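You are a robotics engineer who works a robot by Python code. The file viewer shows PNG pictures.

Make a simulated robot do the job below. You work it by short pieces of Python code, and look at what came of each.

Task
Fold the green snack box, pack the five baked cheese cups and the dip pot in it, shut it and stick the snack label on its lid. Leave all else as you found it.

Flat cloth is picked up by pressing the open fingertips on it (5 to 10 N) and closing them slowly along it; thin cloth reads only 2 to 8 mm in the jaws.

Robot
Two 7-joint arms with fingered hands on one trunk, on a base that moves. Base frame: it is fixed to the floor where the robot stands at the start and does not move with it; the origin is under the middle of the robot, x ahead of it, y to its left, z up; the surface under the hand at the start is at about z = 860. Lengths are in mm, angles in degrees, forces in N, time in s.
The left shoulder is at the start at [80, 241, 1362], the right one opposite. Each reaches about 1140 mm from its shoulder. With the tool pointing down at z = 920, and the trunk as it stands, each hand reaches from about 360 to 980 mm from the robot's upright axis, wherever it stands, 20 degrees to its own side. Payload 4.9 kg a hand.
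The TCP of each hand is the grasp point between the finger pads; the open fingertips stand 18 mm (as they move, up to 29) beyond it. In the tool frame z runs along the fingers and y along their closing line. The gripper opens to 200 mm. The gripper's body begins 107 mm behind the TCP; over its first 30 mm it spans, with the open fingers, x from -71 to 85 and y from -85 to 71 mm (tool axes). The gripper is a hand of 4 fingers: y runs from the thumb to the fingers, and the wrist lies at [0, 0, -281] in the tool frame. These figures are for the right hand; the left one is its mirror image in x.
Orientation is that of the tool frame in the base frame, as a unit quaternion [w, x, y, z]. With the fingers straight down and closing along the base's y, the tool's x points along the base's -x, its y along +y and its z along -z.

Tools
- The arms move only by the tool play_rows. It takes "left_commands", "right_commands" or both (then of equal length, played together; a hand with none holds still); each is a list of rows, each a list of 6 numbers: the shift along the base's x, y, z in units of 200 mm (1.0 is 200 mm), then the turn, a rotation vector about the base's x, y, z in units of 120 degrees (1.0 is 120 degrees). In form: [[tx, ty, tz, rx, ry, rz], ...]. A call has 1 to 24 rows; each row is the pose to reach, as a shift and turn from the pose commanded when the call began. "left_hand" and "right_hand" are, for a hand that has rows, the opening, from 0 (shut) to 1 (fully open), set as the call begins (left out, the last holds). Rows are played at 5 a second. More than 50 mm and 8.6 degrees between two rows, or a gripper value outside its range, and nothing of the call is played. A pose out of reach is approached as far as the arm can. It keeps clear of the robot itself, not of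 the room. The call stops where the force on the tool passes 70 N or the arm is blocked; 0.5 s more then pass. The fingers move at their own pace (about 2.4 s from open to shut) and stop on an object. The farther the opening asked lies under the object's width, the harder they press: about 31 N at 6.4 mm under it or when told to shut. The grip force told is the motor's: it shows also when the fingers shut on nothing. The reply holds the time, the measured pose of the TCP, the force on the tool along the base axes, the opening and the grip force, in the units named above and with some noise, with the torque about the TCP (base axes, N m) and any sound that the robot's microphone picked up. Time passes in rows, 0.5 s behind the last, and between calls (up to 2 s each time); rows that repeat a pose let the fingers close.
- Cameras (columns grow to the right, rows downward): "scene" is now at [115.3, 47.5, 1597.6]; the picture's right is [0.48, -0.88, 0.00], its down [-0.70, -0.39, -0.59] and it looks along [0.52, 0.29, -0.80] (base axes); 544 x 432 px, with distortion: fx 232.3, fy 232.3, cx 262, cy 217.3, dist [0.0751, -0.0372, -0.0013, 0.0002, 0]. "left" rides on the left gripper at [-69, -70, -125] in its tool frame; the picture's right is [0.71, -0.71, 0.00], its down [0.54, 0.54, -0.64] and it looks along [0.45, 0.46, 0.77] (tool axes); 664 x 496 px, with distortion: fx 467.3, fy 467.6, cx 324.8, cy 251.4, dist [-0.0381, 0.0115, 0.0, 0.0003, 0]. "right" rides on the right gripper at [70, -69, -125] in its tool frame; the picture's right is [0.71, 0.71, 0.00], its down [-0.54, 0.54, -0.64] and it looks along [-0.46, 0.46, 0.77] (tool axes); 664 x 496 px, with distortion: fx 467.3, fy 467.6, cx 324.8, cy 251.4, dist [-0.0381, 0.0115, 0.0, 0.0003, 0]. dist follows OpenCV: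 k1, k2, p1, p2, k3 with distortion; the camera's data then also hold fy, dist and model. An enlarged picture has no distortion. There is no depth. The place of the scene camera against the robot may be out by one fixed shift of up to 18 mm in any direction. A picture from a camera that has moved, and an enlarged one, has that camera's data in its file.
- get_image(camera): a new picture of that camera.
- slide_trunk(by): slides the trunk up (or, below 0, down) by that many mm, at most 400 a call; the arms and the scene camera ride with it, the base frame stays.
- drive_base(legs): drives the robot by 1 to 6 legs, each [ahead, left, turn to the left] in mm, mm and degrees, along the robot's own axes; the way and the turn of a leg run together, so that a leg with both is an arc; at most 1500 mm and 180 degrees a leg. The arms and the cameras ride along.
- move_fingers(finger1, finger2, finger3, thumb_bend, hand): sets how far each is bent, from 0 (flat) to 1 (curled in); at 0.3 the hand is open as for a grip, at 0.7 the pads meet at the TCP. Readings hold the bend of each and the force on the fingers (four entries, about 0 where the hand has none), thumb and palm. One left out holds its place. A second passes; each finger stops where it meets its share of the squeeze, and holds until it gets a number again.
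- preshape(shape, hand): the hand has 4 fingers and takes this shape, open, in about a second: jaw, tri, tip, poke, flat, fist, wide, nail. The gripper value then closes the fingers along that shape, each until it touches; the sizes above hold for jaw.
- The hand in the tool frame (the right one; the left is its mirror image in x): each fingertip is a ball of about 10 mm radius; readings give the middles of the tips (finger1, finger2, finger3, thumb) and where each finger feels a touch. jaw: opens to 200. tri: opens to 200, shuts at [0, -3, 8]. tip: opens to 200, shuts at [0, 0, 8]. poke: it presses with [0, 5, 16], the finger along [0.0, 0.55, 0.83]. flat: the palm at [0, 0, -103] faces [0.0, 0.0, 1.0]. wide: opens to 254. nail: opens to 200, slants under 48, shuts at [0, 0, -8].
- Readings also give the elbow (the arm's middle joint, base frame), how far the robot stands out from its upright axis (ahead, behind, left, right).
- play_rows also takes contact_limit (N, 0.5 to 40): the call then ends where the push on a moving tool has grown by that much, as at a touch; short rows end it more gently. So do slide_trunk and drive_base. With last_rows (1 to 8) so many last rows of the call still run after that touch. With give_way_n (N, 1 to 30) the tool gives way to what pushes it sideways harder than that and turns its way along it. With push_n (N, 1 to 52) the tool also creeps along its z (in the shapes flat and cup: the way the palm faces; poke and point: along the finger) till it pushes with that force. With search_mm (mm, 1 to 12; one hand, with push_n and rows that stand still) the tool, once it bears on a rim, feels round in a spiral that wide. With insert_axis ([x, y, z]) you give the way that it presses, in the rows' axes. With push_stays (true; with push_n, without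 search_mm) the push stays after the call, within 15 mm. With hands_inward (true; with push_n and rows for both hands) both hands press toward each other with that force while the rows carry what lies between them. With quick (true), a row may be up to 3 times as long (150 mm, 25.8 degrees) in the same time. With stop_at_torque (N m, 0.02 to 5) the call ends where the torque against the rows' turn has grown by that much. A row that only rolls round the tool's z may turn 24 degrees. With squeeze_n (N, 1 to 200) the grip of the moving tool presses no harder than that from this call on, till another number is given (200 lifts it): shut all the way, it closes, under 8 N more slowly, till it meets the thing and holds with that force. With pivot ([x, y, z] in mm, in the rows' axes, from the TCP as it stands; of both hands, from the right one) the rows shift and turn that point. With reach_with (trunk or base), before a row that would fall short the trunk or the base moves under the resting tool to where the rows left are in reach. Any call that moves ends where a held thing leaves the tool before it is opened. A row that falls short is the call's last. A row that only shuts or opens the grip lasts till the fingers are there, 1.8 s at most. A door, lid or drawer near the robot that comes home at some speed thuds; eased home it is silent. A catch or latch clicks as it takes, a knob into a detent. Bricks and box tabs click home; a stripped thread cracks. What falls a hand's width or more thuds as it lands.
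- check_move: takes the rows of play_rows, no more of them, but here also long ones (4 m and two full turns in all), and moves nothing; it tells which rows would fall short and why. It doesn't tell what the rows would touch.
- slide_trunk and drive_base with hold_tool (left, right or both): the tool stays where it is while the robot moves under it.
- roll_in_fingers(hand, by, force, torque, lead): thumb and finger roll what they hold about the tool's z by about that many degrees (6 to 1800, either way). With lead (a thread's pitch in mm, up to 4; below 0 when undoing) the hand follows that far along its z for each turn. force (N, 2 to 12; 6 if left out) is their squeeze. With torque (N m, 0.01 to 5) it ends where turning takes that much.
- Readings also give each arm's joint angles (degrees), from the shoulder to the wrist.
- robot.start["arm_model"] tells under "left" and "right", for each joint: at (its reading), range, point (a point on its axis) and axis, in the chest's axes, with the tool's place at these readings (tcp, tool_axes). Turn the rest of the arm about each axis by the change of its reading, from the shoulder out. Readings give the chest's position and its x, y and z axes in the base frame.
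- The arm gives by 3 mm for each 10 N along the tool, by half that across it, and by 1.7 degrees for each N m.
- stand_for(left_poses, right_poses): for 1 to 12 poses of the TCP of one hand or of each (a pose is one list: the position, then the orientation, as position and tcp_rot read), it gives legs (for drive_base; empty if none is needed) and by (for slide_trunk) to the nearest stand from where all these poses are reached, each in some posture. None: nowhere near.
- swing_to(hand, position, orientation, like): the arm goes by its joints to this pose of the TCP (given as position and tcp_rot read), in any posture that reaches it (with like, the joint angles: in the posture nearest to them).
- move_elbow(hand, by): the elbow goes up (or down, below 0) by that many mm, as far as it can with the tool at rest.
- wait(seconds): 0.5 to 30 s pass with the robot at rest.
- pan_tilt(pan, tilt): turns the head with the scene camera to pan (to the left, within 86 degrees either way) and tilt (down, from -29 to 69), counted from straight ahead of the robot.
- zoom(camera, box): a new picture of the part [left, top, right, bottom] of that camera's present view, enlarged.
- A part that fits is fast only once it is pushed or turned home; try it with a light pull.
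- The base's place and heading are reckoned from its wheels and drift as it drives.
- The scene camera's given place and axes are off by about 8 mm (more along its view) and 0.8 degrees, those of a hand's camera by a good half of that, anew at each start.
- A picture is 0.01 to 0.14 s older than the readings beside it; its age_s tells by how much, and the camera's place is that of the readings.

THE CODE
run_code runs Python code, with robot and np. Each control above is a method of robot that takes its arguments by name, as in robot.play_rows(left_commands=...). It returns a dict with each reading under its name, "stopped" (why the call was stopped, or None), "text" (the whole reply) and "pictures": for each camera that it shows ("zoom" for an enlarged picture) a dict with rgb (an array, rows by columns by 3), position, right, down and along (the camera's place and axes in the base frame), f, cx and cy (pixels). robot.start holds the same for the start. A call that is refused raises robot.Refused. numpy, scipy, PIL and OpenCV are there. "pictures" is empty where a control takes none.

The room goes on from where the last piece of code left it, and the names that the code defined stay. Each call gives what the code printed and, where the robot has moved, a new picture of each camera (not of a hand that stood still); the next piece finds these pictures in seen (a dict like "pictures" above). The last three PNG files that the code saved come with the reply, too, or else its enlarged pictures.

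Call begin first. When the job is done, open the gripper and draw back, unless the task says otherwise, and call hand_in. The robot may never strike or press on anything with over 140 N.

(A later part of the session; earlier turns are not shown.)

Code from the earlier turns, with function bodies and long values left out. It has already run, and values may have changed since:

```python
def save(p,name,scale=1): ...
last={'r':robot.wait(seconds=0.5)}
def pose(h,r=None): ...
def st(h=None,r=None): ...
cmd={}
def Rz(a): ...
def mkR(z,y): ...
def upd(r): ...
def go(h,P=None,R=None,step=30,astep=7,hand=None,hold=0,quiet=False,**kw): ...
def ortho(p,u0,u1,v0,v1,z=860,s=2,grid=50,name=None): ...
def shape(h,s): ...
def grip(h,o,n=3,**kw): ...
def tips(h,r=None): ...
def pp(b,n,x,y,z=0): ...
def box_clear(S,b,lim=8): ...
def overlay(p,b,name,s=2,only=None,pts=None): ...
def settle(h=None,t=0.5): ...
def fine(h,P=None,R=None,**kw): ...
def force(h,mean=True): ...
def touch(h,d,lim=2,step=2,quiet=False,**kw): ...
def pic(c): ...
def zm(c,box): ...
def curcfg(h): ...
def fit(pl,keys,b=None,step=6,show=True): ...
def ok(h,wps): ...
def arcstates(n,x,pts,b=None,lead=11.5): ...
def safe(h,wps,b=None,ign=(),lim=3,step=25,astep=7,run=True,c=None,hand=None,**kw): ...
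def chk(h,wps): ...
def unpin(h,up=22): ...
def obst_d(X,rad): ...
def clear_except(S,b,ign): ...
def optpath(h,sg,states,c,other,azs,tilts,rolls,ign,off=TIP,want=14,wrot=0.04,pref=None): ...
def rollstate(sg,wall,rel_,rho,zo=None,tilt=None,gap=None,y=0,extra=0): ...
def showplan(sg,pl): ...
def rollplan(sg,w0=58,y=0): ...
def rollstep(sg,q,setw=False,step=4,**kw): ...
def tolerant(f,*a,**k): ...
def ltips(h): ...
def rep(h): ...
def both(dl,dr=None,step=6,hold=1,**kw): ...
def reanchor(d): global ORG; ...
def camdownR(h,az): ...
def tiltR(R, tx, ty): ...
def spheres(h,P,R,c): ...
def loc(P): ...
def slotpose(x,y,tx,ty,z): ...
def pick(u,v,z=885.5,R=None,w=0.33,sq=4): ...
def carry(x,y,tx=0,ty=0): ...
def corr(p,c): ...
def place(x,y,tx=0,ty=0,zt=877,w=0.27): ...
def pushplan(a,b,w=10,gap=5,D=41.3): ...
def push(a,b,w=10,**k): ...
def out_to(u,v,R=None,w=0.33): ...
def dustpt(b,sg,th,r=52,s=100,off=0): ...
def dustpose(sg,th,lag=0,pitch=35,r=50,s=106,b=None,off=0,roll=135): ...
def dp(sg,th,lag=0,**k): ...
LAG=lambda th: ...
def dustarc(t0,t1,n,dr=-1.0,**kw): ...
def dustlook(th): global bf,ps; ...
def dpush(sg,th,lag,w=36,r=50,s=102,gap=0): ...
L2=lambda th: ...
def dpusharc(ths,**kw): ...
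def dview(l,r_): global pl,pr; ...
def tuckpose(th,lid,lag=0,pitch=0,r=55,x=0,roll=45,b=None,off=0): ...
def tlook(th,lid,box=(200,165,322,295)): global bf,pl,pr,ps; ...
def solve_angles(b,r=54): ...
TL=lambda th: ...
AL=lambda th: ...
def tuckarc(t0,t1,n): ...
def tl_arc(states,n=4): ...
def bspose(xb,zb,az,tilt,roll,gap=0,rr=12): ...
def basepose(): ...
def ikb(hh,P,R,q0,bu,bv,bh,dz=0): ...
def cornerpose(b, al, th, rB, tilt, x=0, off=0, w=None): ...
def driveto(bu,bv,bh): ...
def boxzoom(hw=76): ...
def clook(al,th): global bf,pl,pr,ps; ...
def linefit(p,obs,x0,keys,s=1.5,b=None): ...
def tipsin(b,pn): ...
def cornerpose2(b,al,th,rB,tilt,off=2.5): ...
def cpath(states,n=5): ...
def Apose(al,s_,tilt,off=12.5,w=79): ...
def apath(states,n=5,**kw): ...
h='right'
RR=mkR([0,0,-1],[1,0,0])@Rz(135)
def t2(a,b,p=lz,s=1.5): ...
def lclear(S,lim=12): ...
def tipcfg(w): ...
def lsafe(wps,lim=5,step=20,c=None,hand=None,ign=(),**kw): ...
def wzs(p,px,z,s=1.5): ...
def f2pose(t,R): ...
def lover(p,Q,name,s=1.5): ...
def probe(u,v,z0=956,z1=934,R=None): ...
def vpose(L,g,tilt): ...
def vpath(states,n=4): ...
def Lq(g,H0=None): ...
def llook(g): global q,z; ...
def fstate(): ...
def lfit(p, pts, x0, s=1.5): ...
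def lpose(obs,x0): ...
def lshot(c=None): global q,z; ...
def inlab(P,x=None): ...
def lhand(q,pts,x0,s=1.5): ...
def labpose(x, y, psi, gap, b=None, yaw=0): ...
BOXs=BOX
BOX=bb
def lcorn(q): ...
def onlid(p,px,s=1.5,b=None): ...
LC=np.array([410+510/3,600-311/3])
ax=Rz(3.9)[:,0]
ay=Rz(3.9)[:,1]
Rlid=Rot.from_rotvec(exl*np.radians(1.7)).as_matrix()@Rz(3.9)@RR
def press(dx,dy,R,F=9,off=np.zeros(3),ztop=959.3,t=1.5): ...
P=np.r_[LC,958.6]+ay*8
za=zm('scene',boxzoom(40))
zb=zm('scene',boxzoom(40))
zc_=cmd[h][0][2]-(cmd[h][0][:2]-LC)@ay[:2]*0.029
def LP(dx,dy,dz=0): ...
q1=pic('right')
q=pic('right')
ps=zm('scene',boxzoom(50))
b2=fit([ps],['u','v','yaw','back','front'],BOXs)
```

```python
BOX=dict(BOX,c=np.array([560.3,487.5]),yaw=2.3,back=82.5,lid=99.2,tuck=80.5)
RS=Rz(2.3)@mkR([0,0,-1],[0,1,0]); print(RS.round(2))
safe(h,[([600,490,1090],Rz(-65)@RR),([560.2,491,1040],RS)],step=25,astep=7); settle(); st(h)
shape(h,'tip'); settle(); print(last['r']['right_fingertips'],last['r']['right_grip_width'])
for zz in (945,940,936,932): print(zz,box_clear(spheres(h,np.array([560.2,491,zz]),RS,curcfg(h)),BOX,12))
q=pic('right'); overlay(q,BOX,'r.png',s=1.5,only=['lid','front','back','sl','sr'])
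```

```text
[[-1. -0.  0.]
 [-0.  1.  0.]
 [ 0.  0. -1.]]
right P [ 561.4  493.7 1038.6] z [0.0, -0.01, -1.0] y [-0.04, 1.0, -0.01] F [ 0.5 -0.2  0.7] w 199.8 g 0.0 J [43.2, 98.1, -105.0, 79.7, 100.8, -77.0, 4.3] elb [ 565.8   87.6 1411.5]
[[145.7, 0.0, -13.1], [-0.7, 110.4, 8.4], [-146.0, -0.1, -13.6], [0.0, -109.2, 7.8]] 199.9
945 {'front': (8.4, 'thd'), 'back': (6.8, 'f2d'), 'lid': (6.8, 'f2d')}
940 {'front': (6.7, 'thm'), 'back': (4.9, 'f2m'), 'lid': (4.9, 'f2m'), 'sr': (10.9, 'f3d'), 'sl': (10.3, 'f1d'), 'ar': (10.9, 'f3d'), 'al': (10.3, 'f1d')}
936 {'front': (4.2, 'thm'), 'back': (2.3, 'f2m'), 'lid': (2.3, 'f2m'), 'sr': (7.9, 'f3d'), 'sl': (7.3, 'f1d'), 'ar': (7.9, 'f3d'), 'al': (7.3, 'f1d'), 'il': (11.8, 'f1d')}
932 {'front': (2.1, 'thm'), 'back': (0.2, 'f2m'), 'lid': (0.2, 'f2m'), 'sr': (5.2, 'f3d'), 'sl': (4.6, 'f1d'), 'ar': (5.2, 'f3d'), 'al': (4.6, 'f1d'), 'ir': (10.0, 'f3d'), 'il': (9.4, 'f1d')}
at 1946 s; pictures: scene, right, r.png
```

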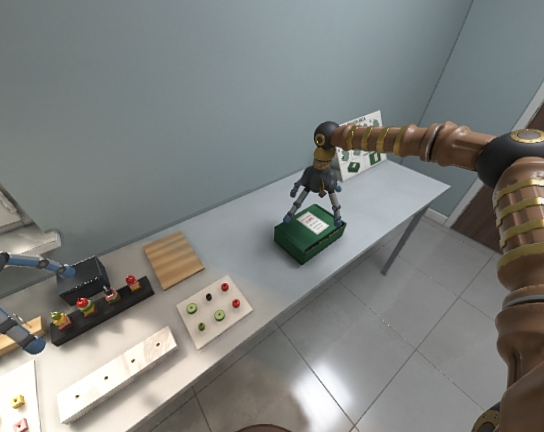

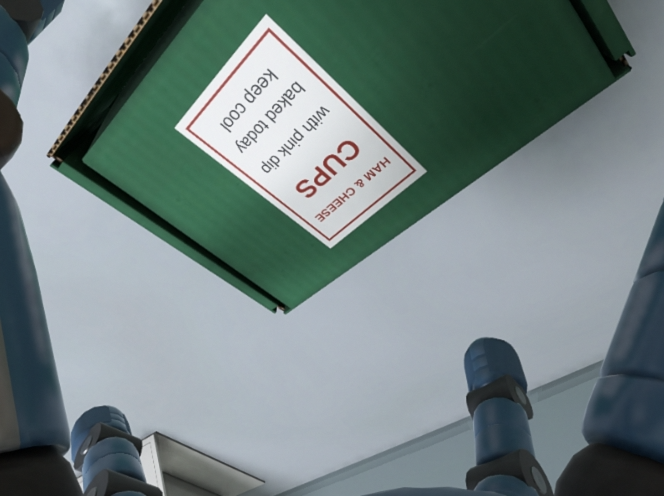

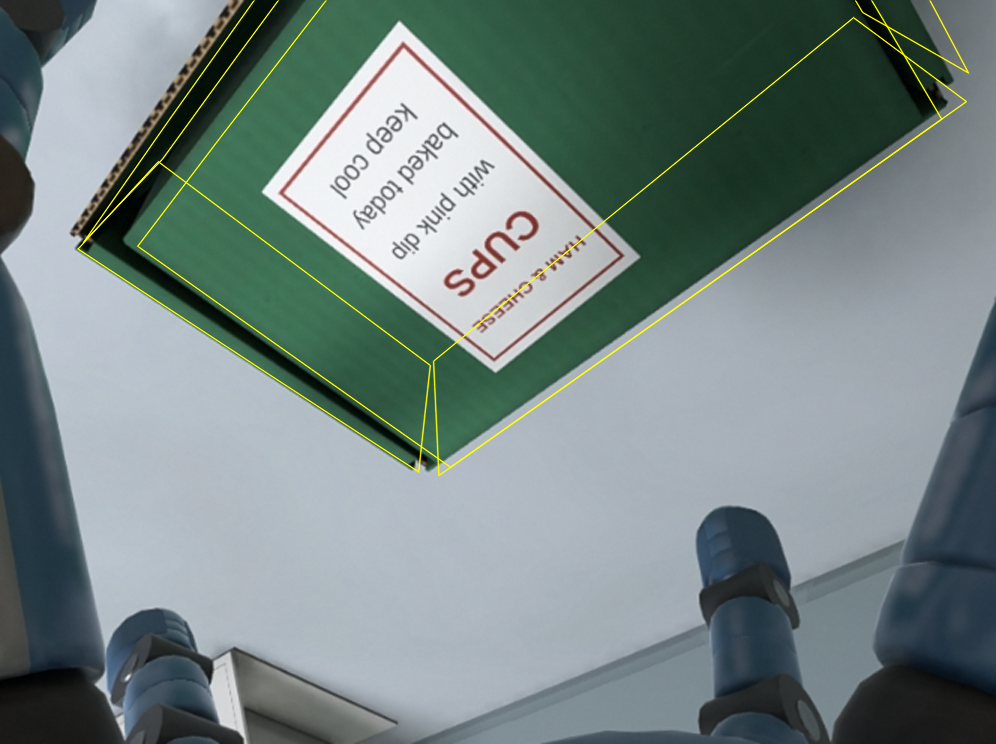

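```python
fine(h,[561,489.5,965],RS,step=15)
s_=touch(h,[0,0,-26],lim=2,step=3)
if not s_:
    for o in (0.93,0.90,0.875):
        r=tolerant(grip,h,o,n=4,squeeze_n=8); settle(); print(o,last['r']['right_grip_width'],force(h),last['r']['right_finger forces'],tips(h)[[1,3]].round(1).tolist(),last['r']['right_touch'])
q=pic('right'); save(q,'r.png',1.5); ps=zm('scene',boxzoom(50)); save(ps,'a.png',1.5)
```

```text
right P [559.9 489.2 964.5] z [0.0, 0.0, -1.0] y [-0.04, 1.0, 0.0] F [-0.6 -0.  -1.1] w 199.9 g 0.0 J [42.9, 93.9, -108.9, 79.3, 97.6, -71.8, 4.6] elb [ 567.2   87.2 1366.9]
right stop False P [559.9 488.1 938.5] F [ 0.2  0.1 -0.1] 
 tips [[414.3, 481.9, 951.4], [555.9, 598.5, 930.4], [705.7, 494.1, 952.3], [564.5, 379.0, 930.4]] [0.0, 0.0, 0.0, 0.1, 0.1, 0.1]
0.93 184.8 [ 0.2 -0.2  0. ] [0.1, 0.1, 0.0, 0.1, 0.0, 0.0] [[556.2, 591.0, 930.1], [564.4, 385.0, 930.5]] [[15.9, 2.5, 19.3], [1.1, 16.0, 19.0], [-16.4, -2.6, 19.0], [0.8, -19.6, 19.1]]
0.9 178.8 [-0.1  0.   0.1] [0.0, 0.0, 0.0, 0.1, 0.0, 0.0] [[555.2, 588.0, 930.7], [564.1, 387.9, 930.7]] [[15.9, 2.5, 19.3], [1.1, 16.0, 19.0], [-16.4, -2.6, 19.0], [0.8, -19.6, 19.1]]
0.875 167.7 [-0.2  0.1  0. ] [0.0, 0.5, 0.0, 0.1, 0.8, 0.0] [[556.8, 580.9, 930.4], [563.8, 394.9, 929.7]] [None, [-0.3, 84.3, 8.3], None, [-0.9, -83.9, 9.9]]
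at 1958 s; pictures: scene, right, r.png, a.png
```

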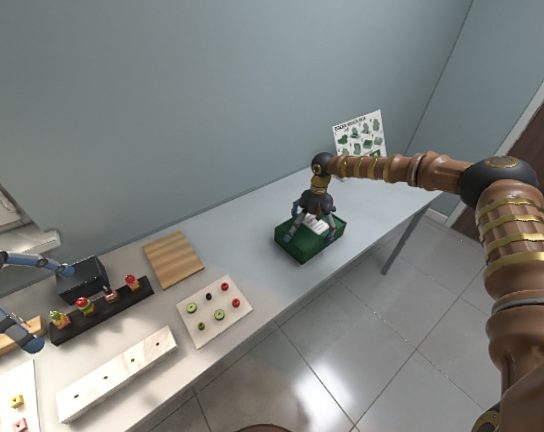

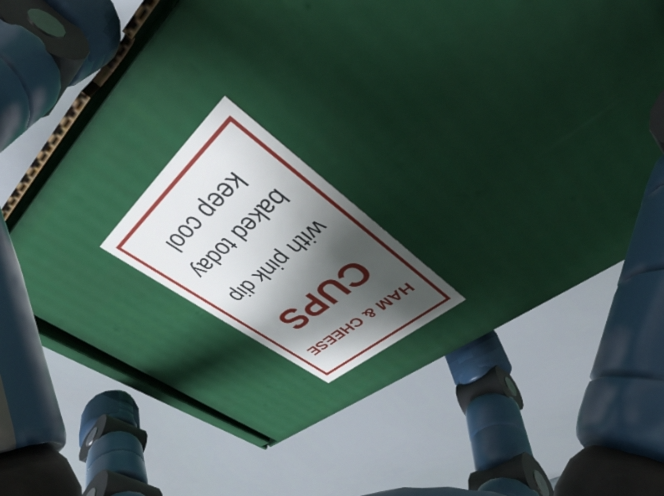

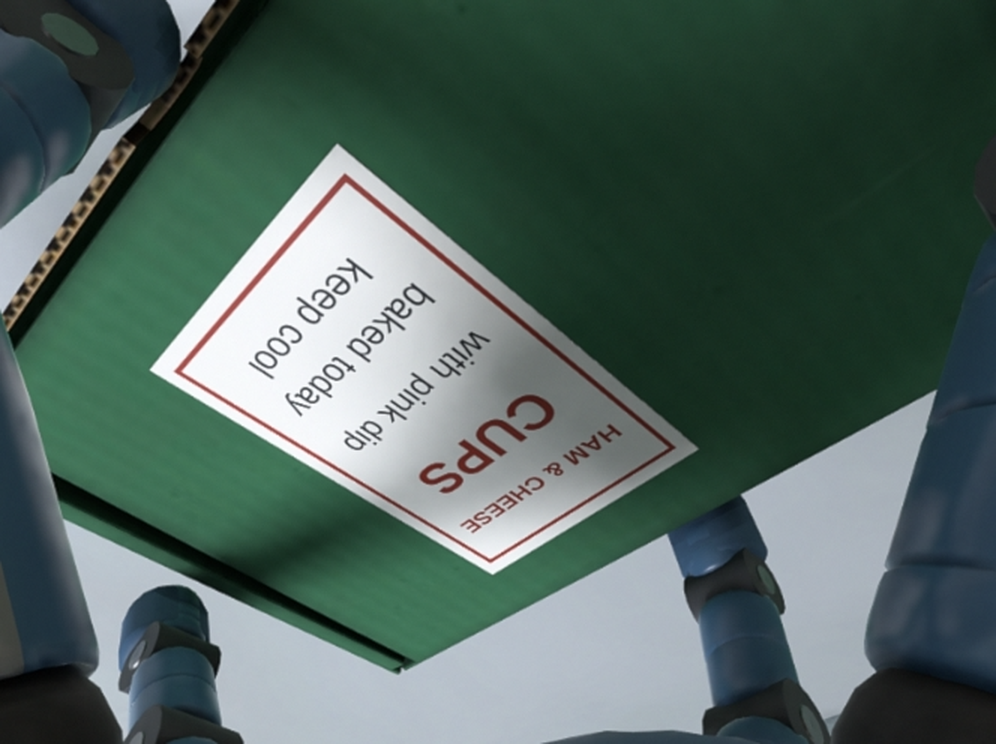

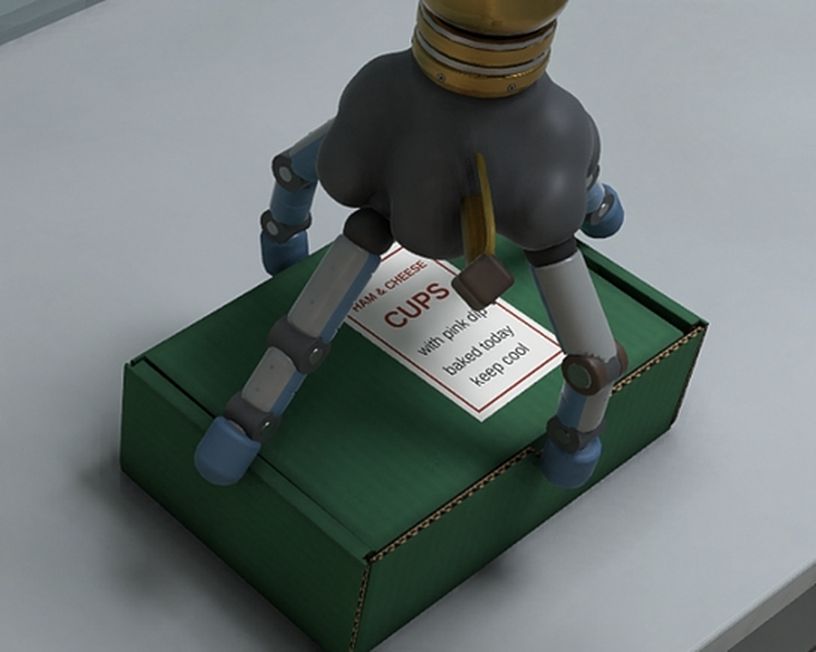

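```python
for o in (0.83,0.81):
    r=tolerant(grip,h,o,n=4,squeeze_n=5); settle(t=1); print(o,last['r']['right_grip_width'],force(h),last['r']['right_finger forces'],tips(h)[[1,3]].round(1).tolist(),last['r']['right_touch'])
    if last['r']['right_finger forces'][1]>3 or last['r']['right_grip_width']<164: break
q=pic('right'); save(q,'r.png',1.5); ps=zm('scene',boxzoom(50)); save(ps,'a.png',1.5)
```

```text
0.83 165.0 [-0.3 -0.5  0.1] [0.1, 0.6, 0.1, 0.0, 1.0, 0.0] [[555.5, 580.2, 930.0], [564.1, 394.9, 929.7]] [None, [0.0, 83.9, 8.0], None, [-0.3, -83.9, 9.8]]
0.81 161.2 [-1.1 -0.2  1.2] [1.3, 2.7, 0.4, 0.1, 3.2, 0.1] [[557.6, 579.1, 931.2], [565.2, 398.5, 931.3]] [[127.8, 0.0, -0.2], [-0.3, 82.4, 7.7], [-127.2, 0.4, -0.1], [-0.6, -83.2, 9.9]]
at 1962 s; pictures: scene, right, r.png, a.png
```

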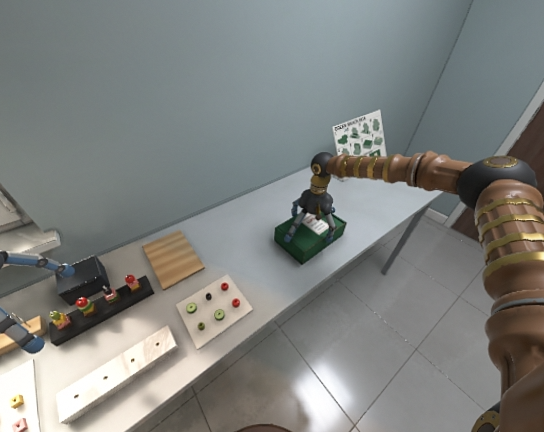

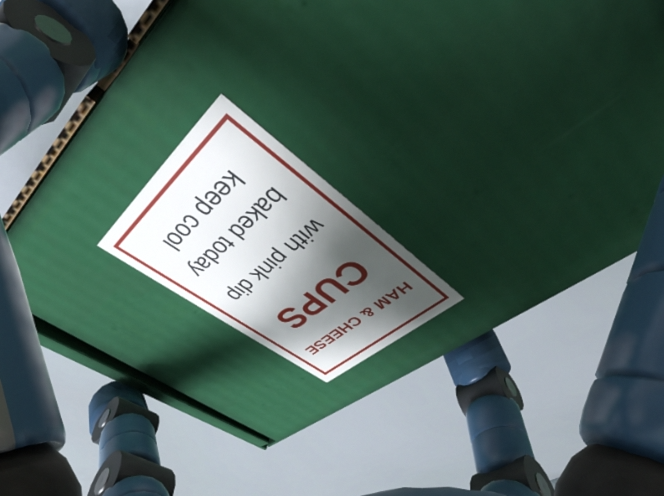

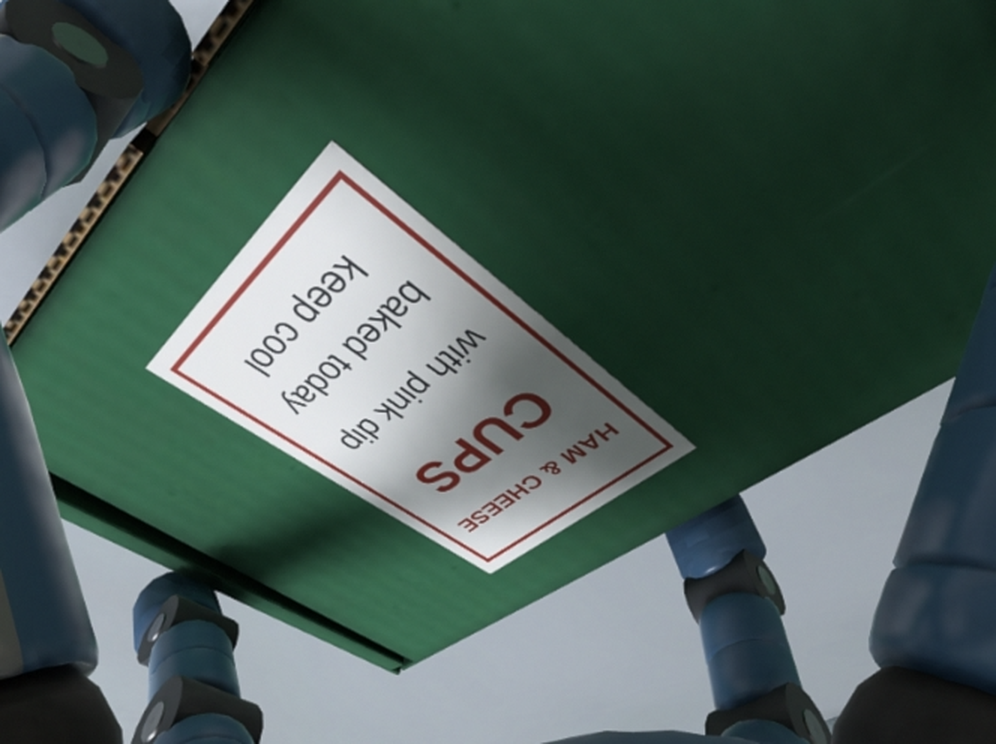

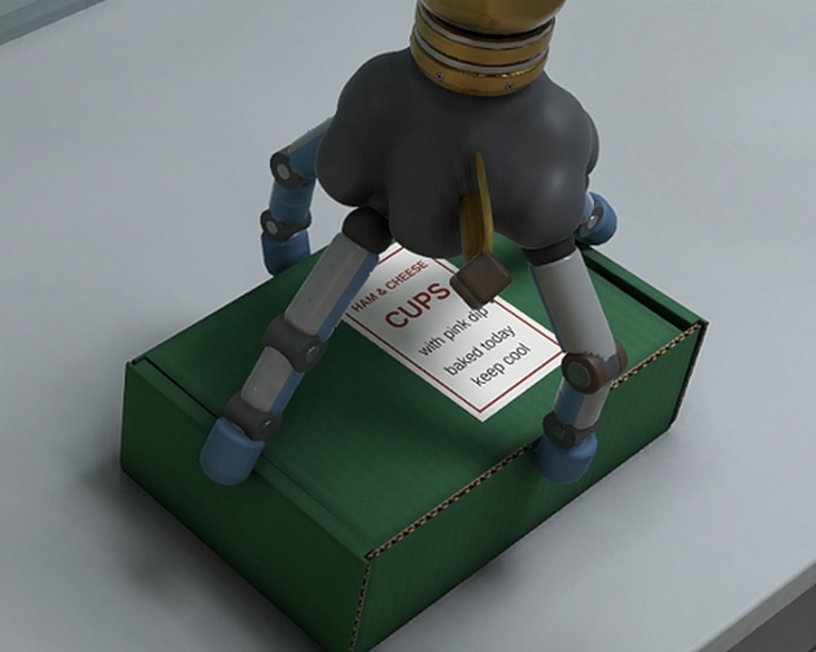

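```python
settle(t=6)
r=tolerant(grip,h,1,n=6); settle(); print(last['r']['right_fingertips'],last['r']['right_finger forces'])
r=tolerant(go,h,cmd[h][0]+[0,0,30],step=5,contact_limit=3); print(r['stopped'])
go(h,[560,470,1080],step=20); settle(t=3)
q=pic('right'); save(q,'r.png',1.5); ps=zm('scene',boxzoom(50)); save(ps,'a.png',1.5)
```

```text
[[145.4, 0.5, -13.7], [-0.1, 109.3, 8.7], [-145.7, 0.3, -13.4], [-0.3, -109.7, 8.1]] [0.0, 0.1, 0.1, 0.1, 0.0, 0.0]
right P [561.8 488.9 968.1] z [0.0, 0.0, -1.0] y [-0.04, 1.0, 0.0] F [ 0.5 -0.2 -0.2] w 198.5 g 0.1 J [42.9, 94.2, -108.7, 79.2, 97.9, -72.2, 4.5] elb [ 565.7   87.1 1367.8]
None
right P [ 561.   468.9 1077.5] z [-0.0, 0.01, -1.0] y [-0.04, 1.0, 0.01] F [0.1 0.6 0. ] w 198.5 g 0.0 J [47.0, 101.8, -102.7, 84.6, 103.1, -78.2, 5.0] elb [ 571.3   53.7 1432.2]
at 1978 s; pictures: scene, right, r.png, a.png
```

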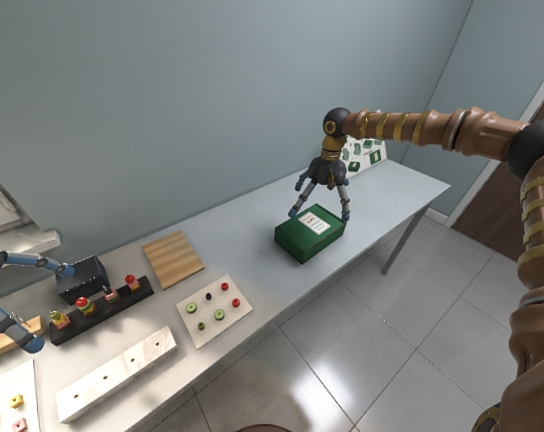

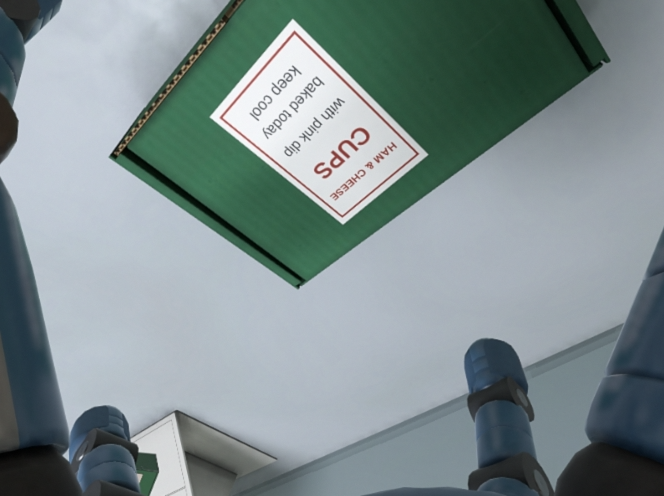

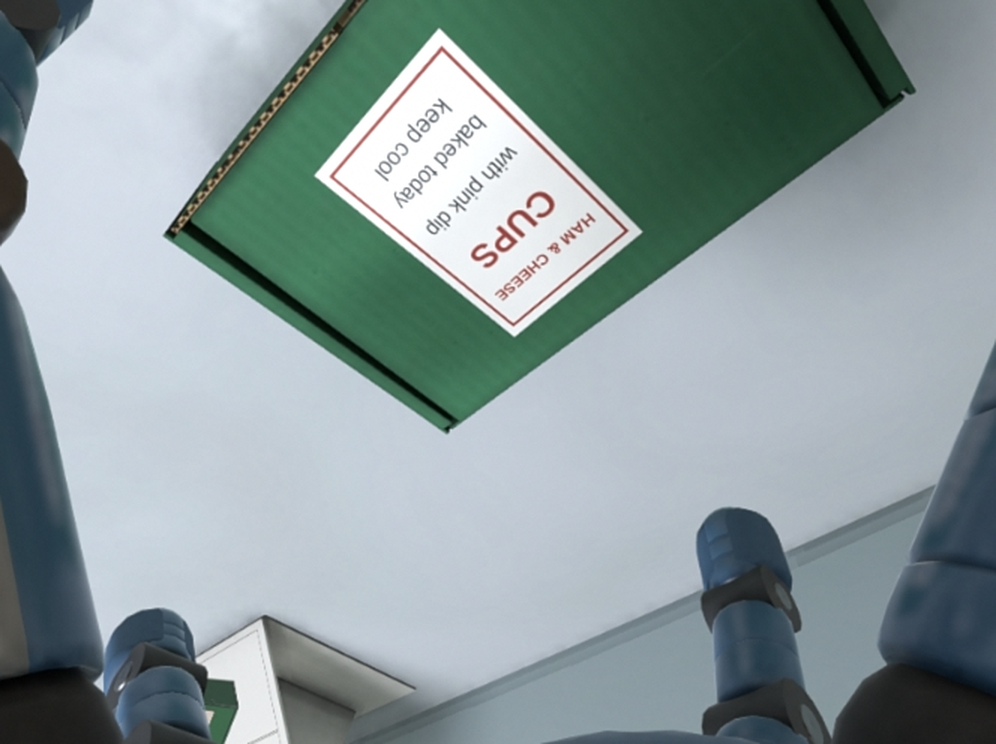

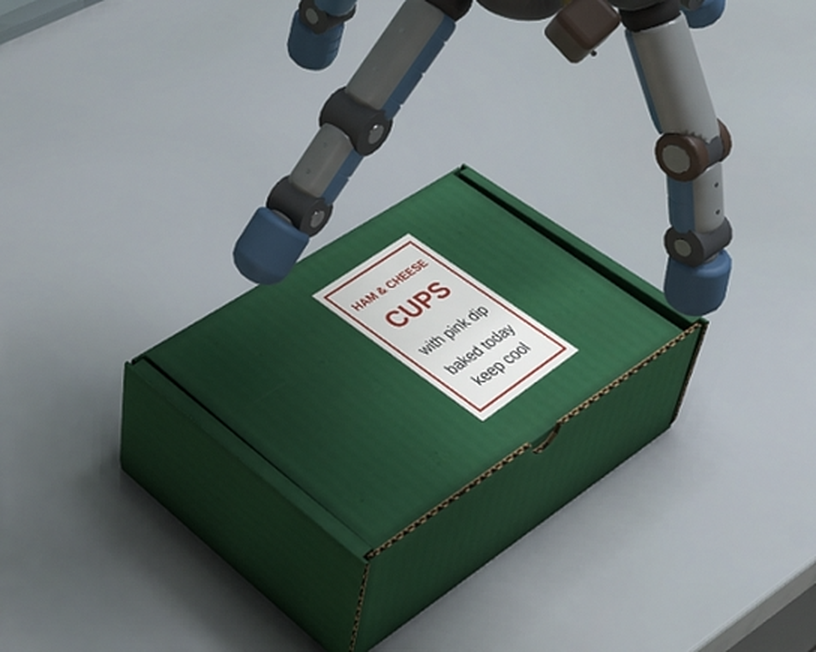

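```python
BOX=dict(BOX,back=89.5,lid=91.5,tuck=89,front=90)
BOX=fit([q],['u','v','yaw'],BOX)
print('label corners',[onlid(q,c)[0].tolist() for c in [(314,176),(440,28),(643,231),(514,337)]])
E=pp(BOX,'lid',onlid(q,(314,176))[0][0],82,-2); print(E)
grip(h,0.1,n=12); settle(); print(last['r']['right_fingertips'])
T0=E+Rz(2.3)[:,0]*22
go(h,[T0[0],T0[1],985],RS,step=20); fine(h,[T0[0],T0[1],966],RS)
touch(h,[0,0,-12],lim=1.2,step=1)
za=zm('scene',boxzoom(44)); save(za,'a.png',1.4); qa=pic('right'); save(qa,'r.png',1.5)
```

```text
fit {'u': 562.2, 'v': 488.2, 'yaw': 2.1}
label corners [[61.3, 135.1], [-14.2, 136.9], [-17.0, 24.1], [59.0, 22.0]]
[623.4 490.9 940.1]
[[146.0, 0.1, -12.6], [0.7, 18.8, 7.7], [-145.9, 0.0, -14.3], [-0.2, -20.3, 8.3]]
right P [645.3 491.4 984.2] z [-0.0, 0.0, -1.0] y [-0.04, 1.0, 0.0] F [-0.5  0.3 -0.3] w 20.3 g 0.1 J [42.5, 92.6, -106.8, 66.3, 99.4, -75.4, -7.8] elb [ 567.4   88.2 1364.1]
right P [646.  492.2 967. ] z [0.0, 0.0, -1.0] y [-0.04, 1.0, 0.0] F [-0.4 -0.9  0.2] w 20.3 g 0.1 J [42.3, 91.2, -107.0, 65.5, 98.3, -74.6, -8.0] elb [ 564.3   92.6 1352.2]
  >> stopped in row 11 (right hand): the force on the tool changed by as much as was asked; the commanded pose now lies on the row's line, as far along as the tool got
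right stop True P [645.3 491.4 958.4] F [ 0.1  0.2 -0.4] 
 tips [[499.5, 485.3, 970.9], [643.8, 510.2, 950.8], [791.1, 497.4, 972.8], [646.4, 471.1, 950.0]] [0.1, 0.2, 0.0, 0.1, 0.0, 0.1]
at 1990 s; pictures: scene, right, a.png, r.png
```

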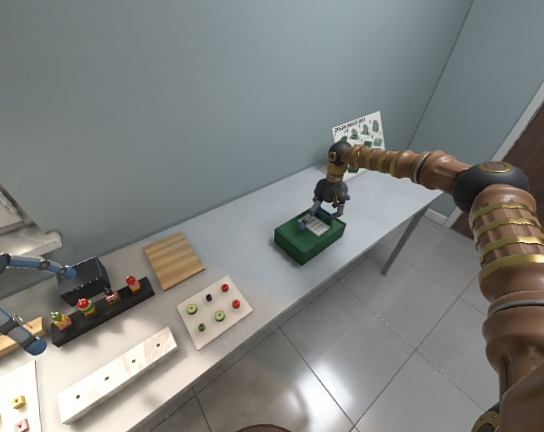

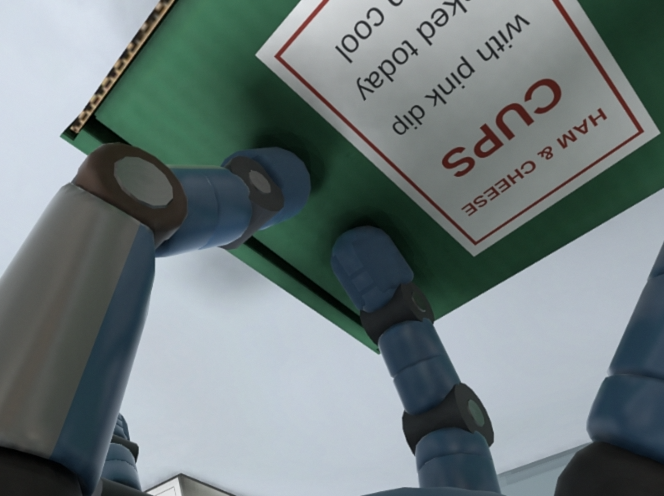

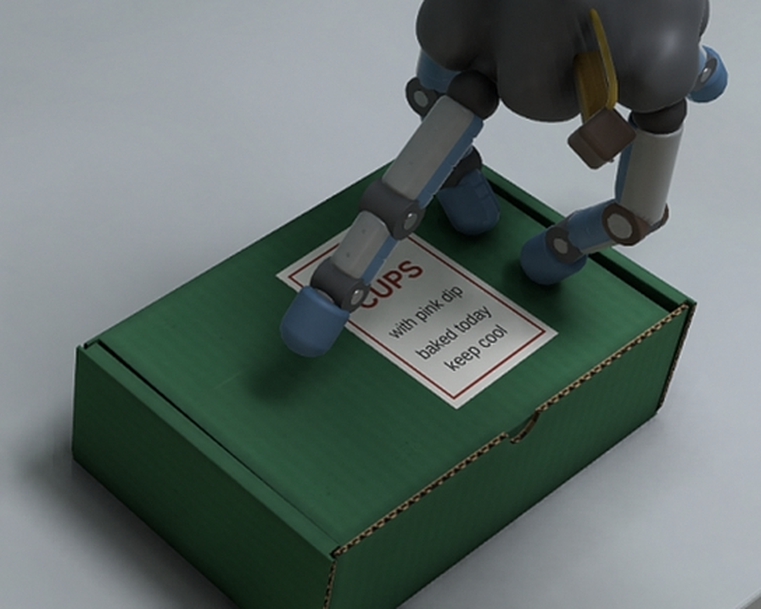

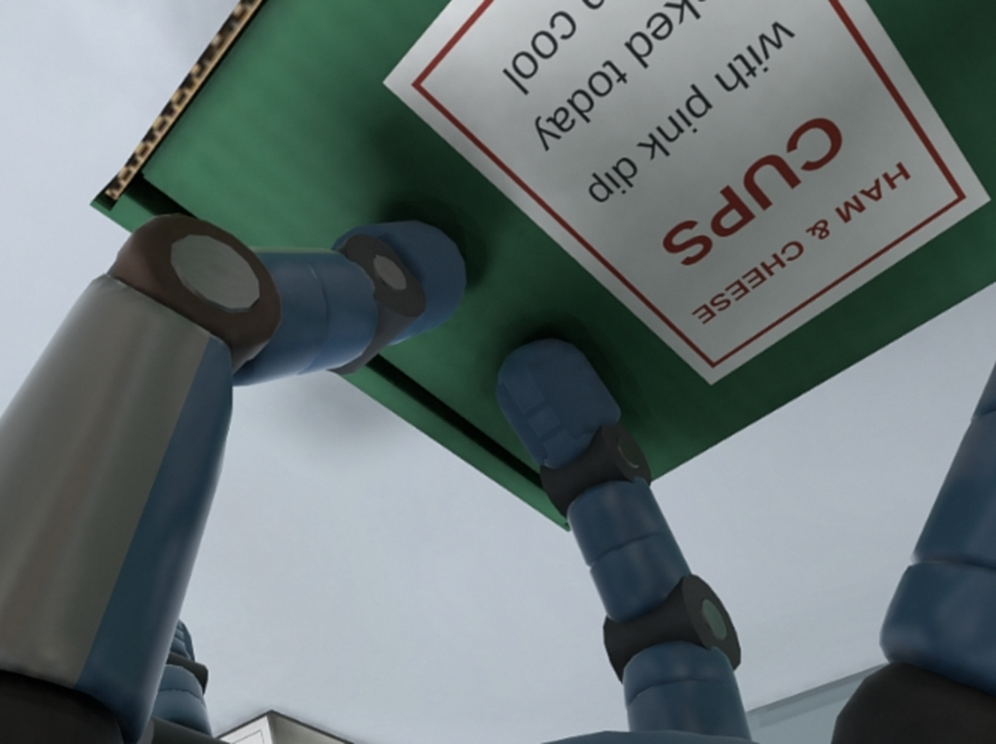

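```python
bz=boxzoom(44)
def lab_c(p):
    im=p['rgb'].astype(int); m=((im.min(2)>105)&(im.max(2)-im.min(2)<28)).astype(np.uint8)
    g=((im[...,1]-im[...,0])>18).astype(np.uint8)
    ys,xs=np.nonzero(m[240:310,290:370]); i=np.argmax(ys); 
    yb,xb=np.nonzero(g[:, :120]); j=np.argmin(xb)
    return (int(xs[ys>=ys.max()-1].mean()+290),int(ys.max()+240)),int(xb.min())
print(lab_c(zm('scene',bz)))
go(h,cmd[h][0]+[0,0,-0.9],hold=2,quiet=True); settle(); print(force(h),last['r']['right_finger forces'])
for i in range(9):
    ff=last['r']['right_finger forces']; n_=ff[1]+ff[4]
    dz=float(np.clip((n_-1.6)*0.25,-0.5,0.5))
    go(h,cmd[h][0]-Rz(2.3)[:,0]*3+[0,0,dz],step=1,hold=1,quiet=True); settle()
    print(pose(h)[0],force(h),last['r']['right_finger forces'],lab_c(zm('scene',bz)))
zb=zm('scene',bz); save(zb,'b.png',1.4); qb=pic('right'); save(qb,'r.png',1.5)
```

```text
((326, 291), 54)
[0.  0.2 1.6] [0.0, 2.2, 0.0, 0.0, 0.0, 0.0]
[641.9 491.3 958.9] [ 1.1 -0.5  1.9] [0.0, 1.8, 0.1, 0.0, 0.0, 0.0] ((326, 291), 54)
[639.6 490.5 959. ] [0.9 0.1 2.3] [0.1, 3.4, 0.0, 0.0, 0.1, 0.0] ((326, 291), 54)
[636.9 490.8 958.9] [0.7 0.1 2.1] [0.1, 1.3, 0.0, 0.1, 0.1, 0.0] ((326, 291), 54)
[635.  492.  957.4] [0.6 0.1 1. ] [0.0, 1.6, 0.1, 0.1, 0.0, 0.0] ((326, 291), 54)
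[631.8 490.3 958.9] [ 0.9 -0.   1.2] [0.0, 1.1, 0.0, 0.0, 0.0, 0.0] ((326, 291), 54)
[625.5 491.2 959.2] [-0.1 -0.1  0.4] [0.1, 0.2, 0.1, 0.0, 0.0, 0.0] ((326, 291), 54)
[623.9 490.3 957.7] [1.6 0.2 1.7] [0.0, 2.3, 0.0, 0.0, 0.0, 0.0] ((326, 291), 54)
[622.  491.2 958.3] [ 1.9 -0.1  1.7] [0.0, 3.5, 0.1, 0.0, 0.1, 0.1] ((321, 294), 49)
[618.5 491.2 958.1] [ 1.8 -0.3  0.9] [0.0, 2.3, 0.0, 0.1, 0.0, 0.0] ((319, 295), 47)
at 2007 s; pictures: scene, right, b.png, r.png
```

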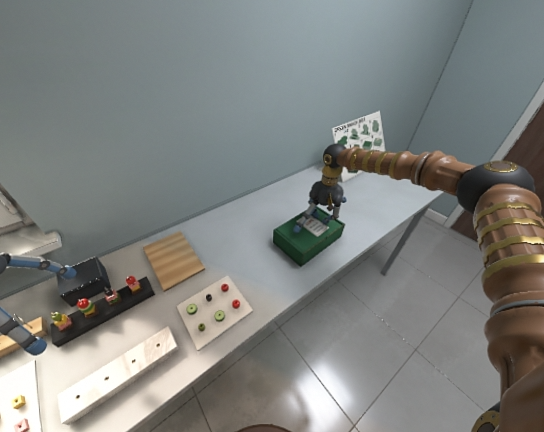

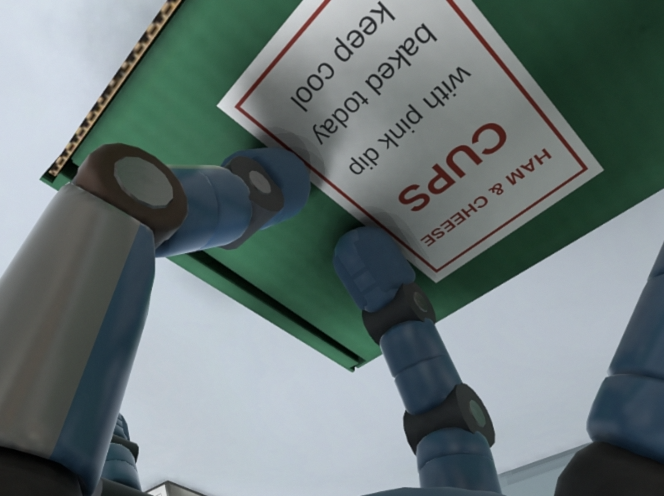

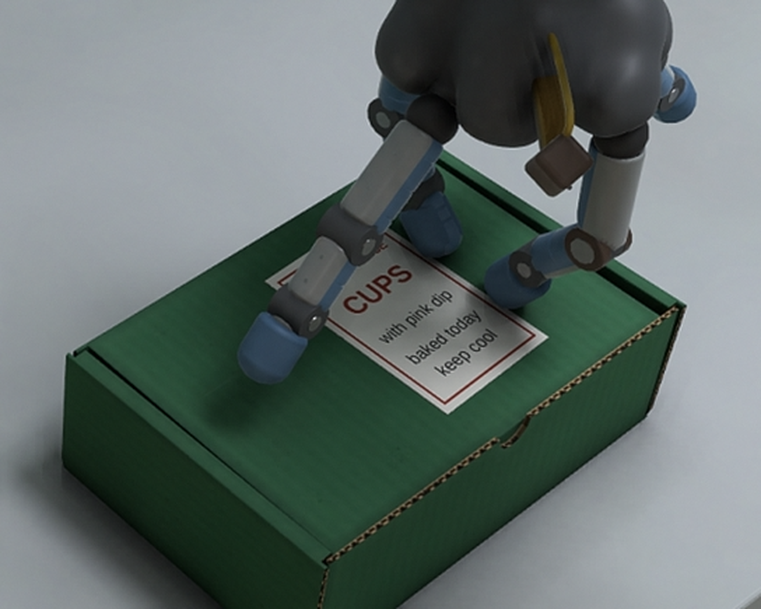

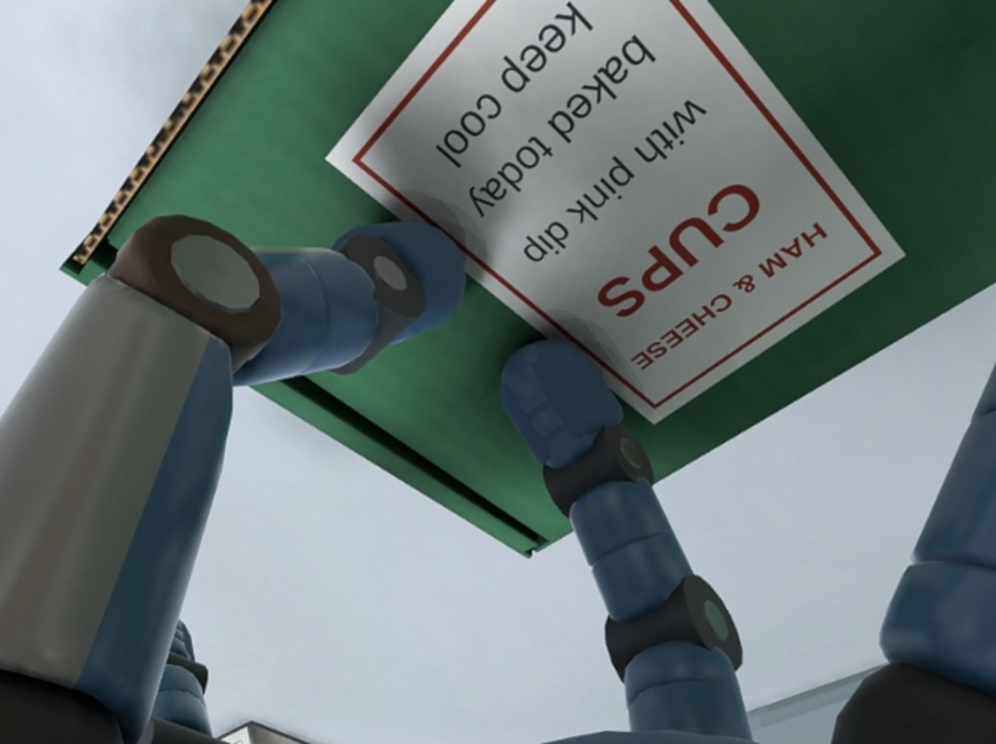

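```python
go(h,cmd[h][0]+[2,0,20],step=5,quiet=True); go(h,[620,480,1080],step=25,quiet=True)
shape(h,'jaw')
safe(h,[([650,480,1110],Rz(-65)@RR),([680,480,1130],RR)],step=25,astep=7); settle(t=8); st(h)
q=pic('right'); ortho(q,410,710,380,600,z=939,s=3,grid=0,name='o.png')
ps=zm('scene',boxzoom(50)); save(ps,'a.png',1.5)
```

```text
right P [ 679.4  480.  1128.5] z [0.0, 0.0, -1.0] y [-0.71, -0.71, -0.0] F [ 0.2 -0.6 -0.2] w 199.7 g 0.0 J [44.7, 97.0, -94.4, 63.2, 98.1, -89.0, -144.2] elb [ 569.5   74.8 1412.3]
at 2025 s; pictures: scene, right, o.png, a.png
```

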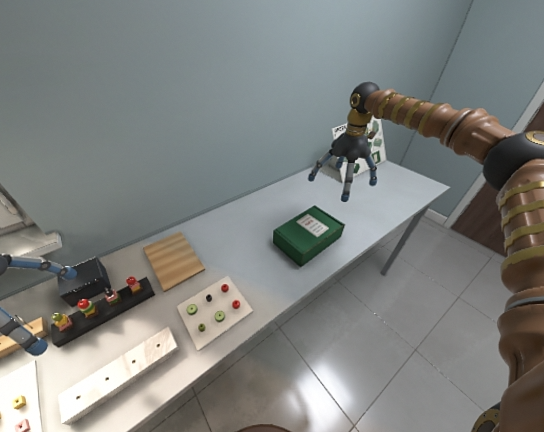

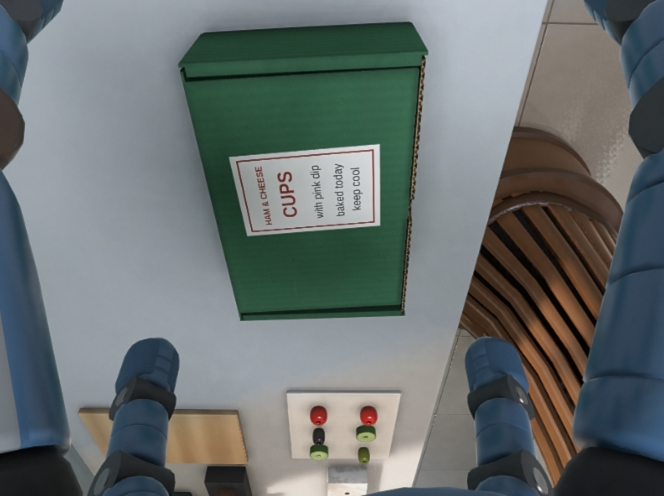

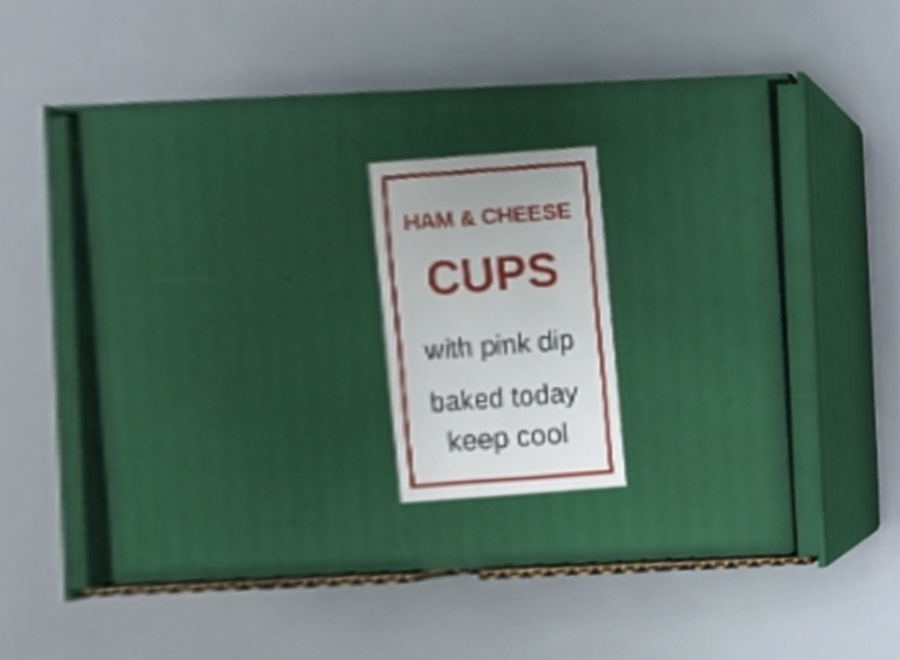

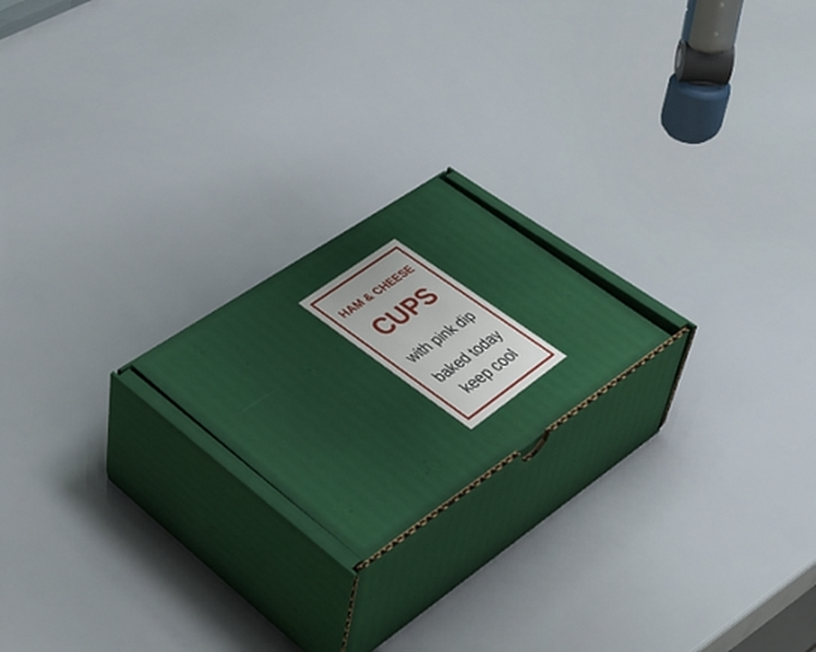

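```python
safe(h,[([560,330,1170],RR)],step=25,astep=7); settle()
upd(robot.pan_tilt(pan=20,tilt=45)); settle()
p=pic('scene'); save(p,'s.png',2)
try:
    p0=robot.start['pictures']['scene']; save(p0,'s0.png',2)
except Exception as e: print(e)
ortho(p,-650,750,300,930,z=875,s=0.9,grid=0,name='o.png')
st('left'); st('right')
```

```text
left P [-281.7  525.  1170.4] z [0.0, 0.0, -1.0] y [0.37, -0.93, 0.0] F [-0.2 -0.5  0. ] w 199.4 g 0.0 J [92.7, 93.5, -77.9, 134.6, 100.9, -96.0, -87.9] elb [-655.8  343.5 1401.2]
right P [ 558.5  328.5 1167.7] z [0.0, 0.0, -1.0] y [-0.71, -0.7, -0.0] F [-0.   0.1 -1.1] w 199.7 g 0.0 J [66.3, 102.0, -88.9, 105.2, 101.6, -87.7, -123.6] elb [ 599.4  -87.7 1458.5]
at 2029 s; pictures: scene, right, s.png, s0.png, o.png
```

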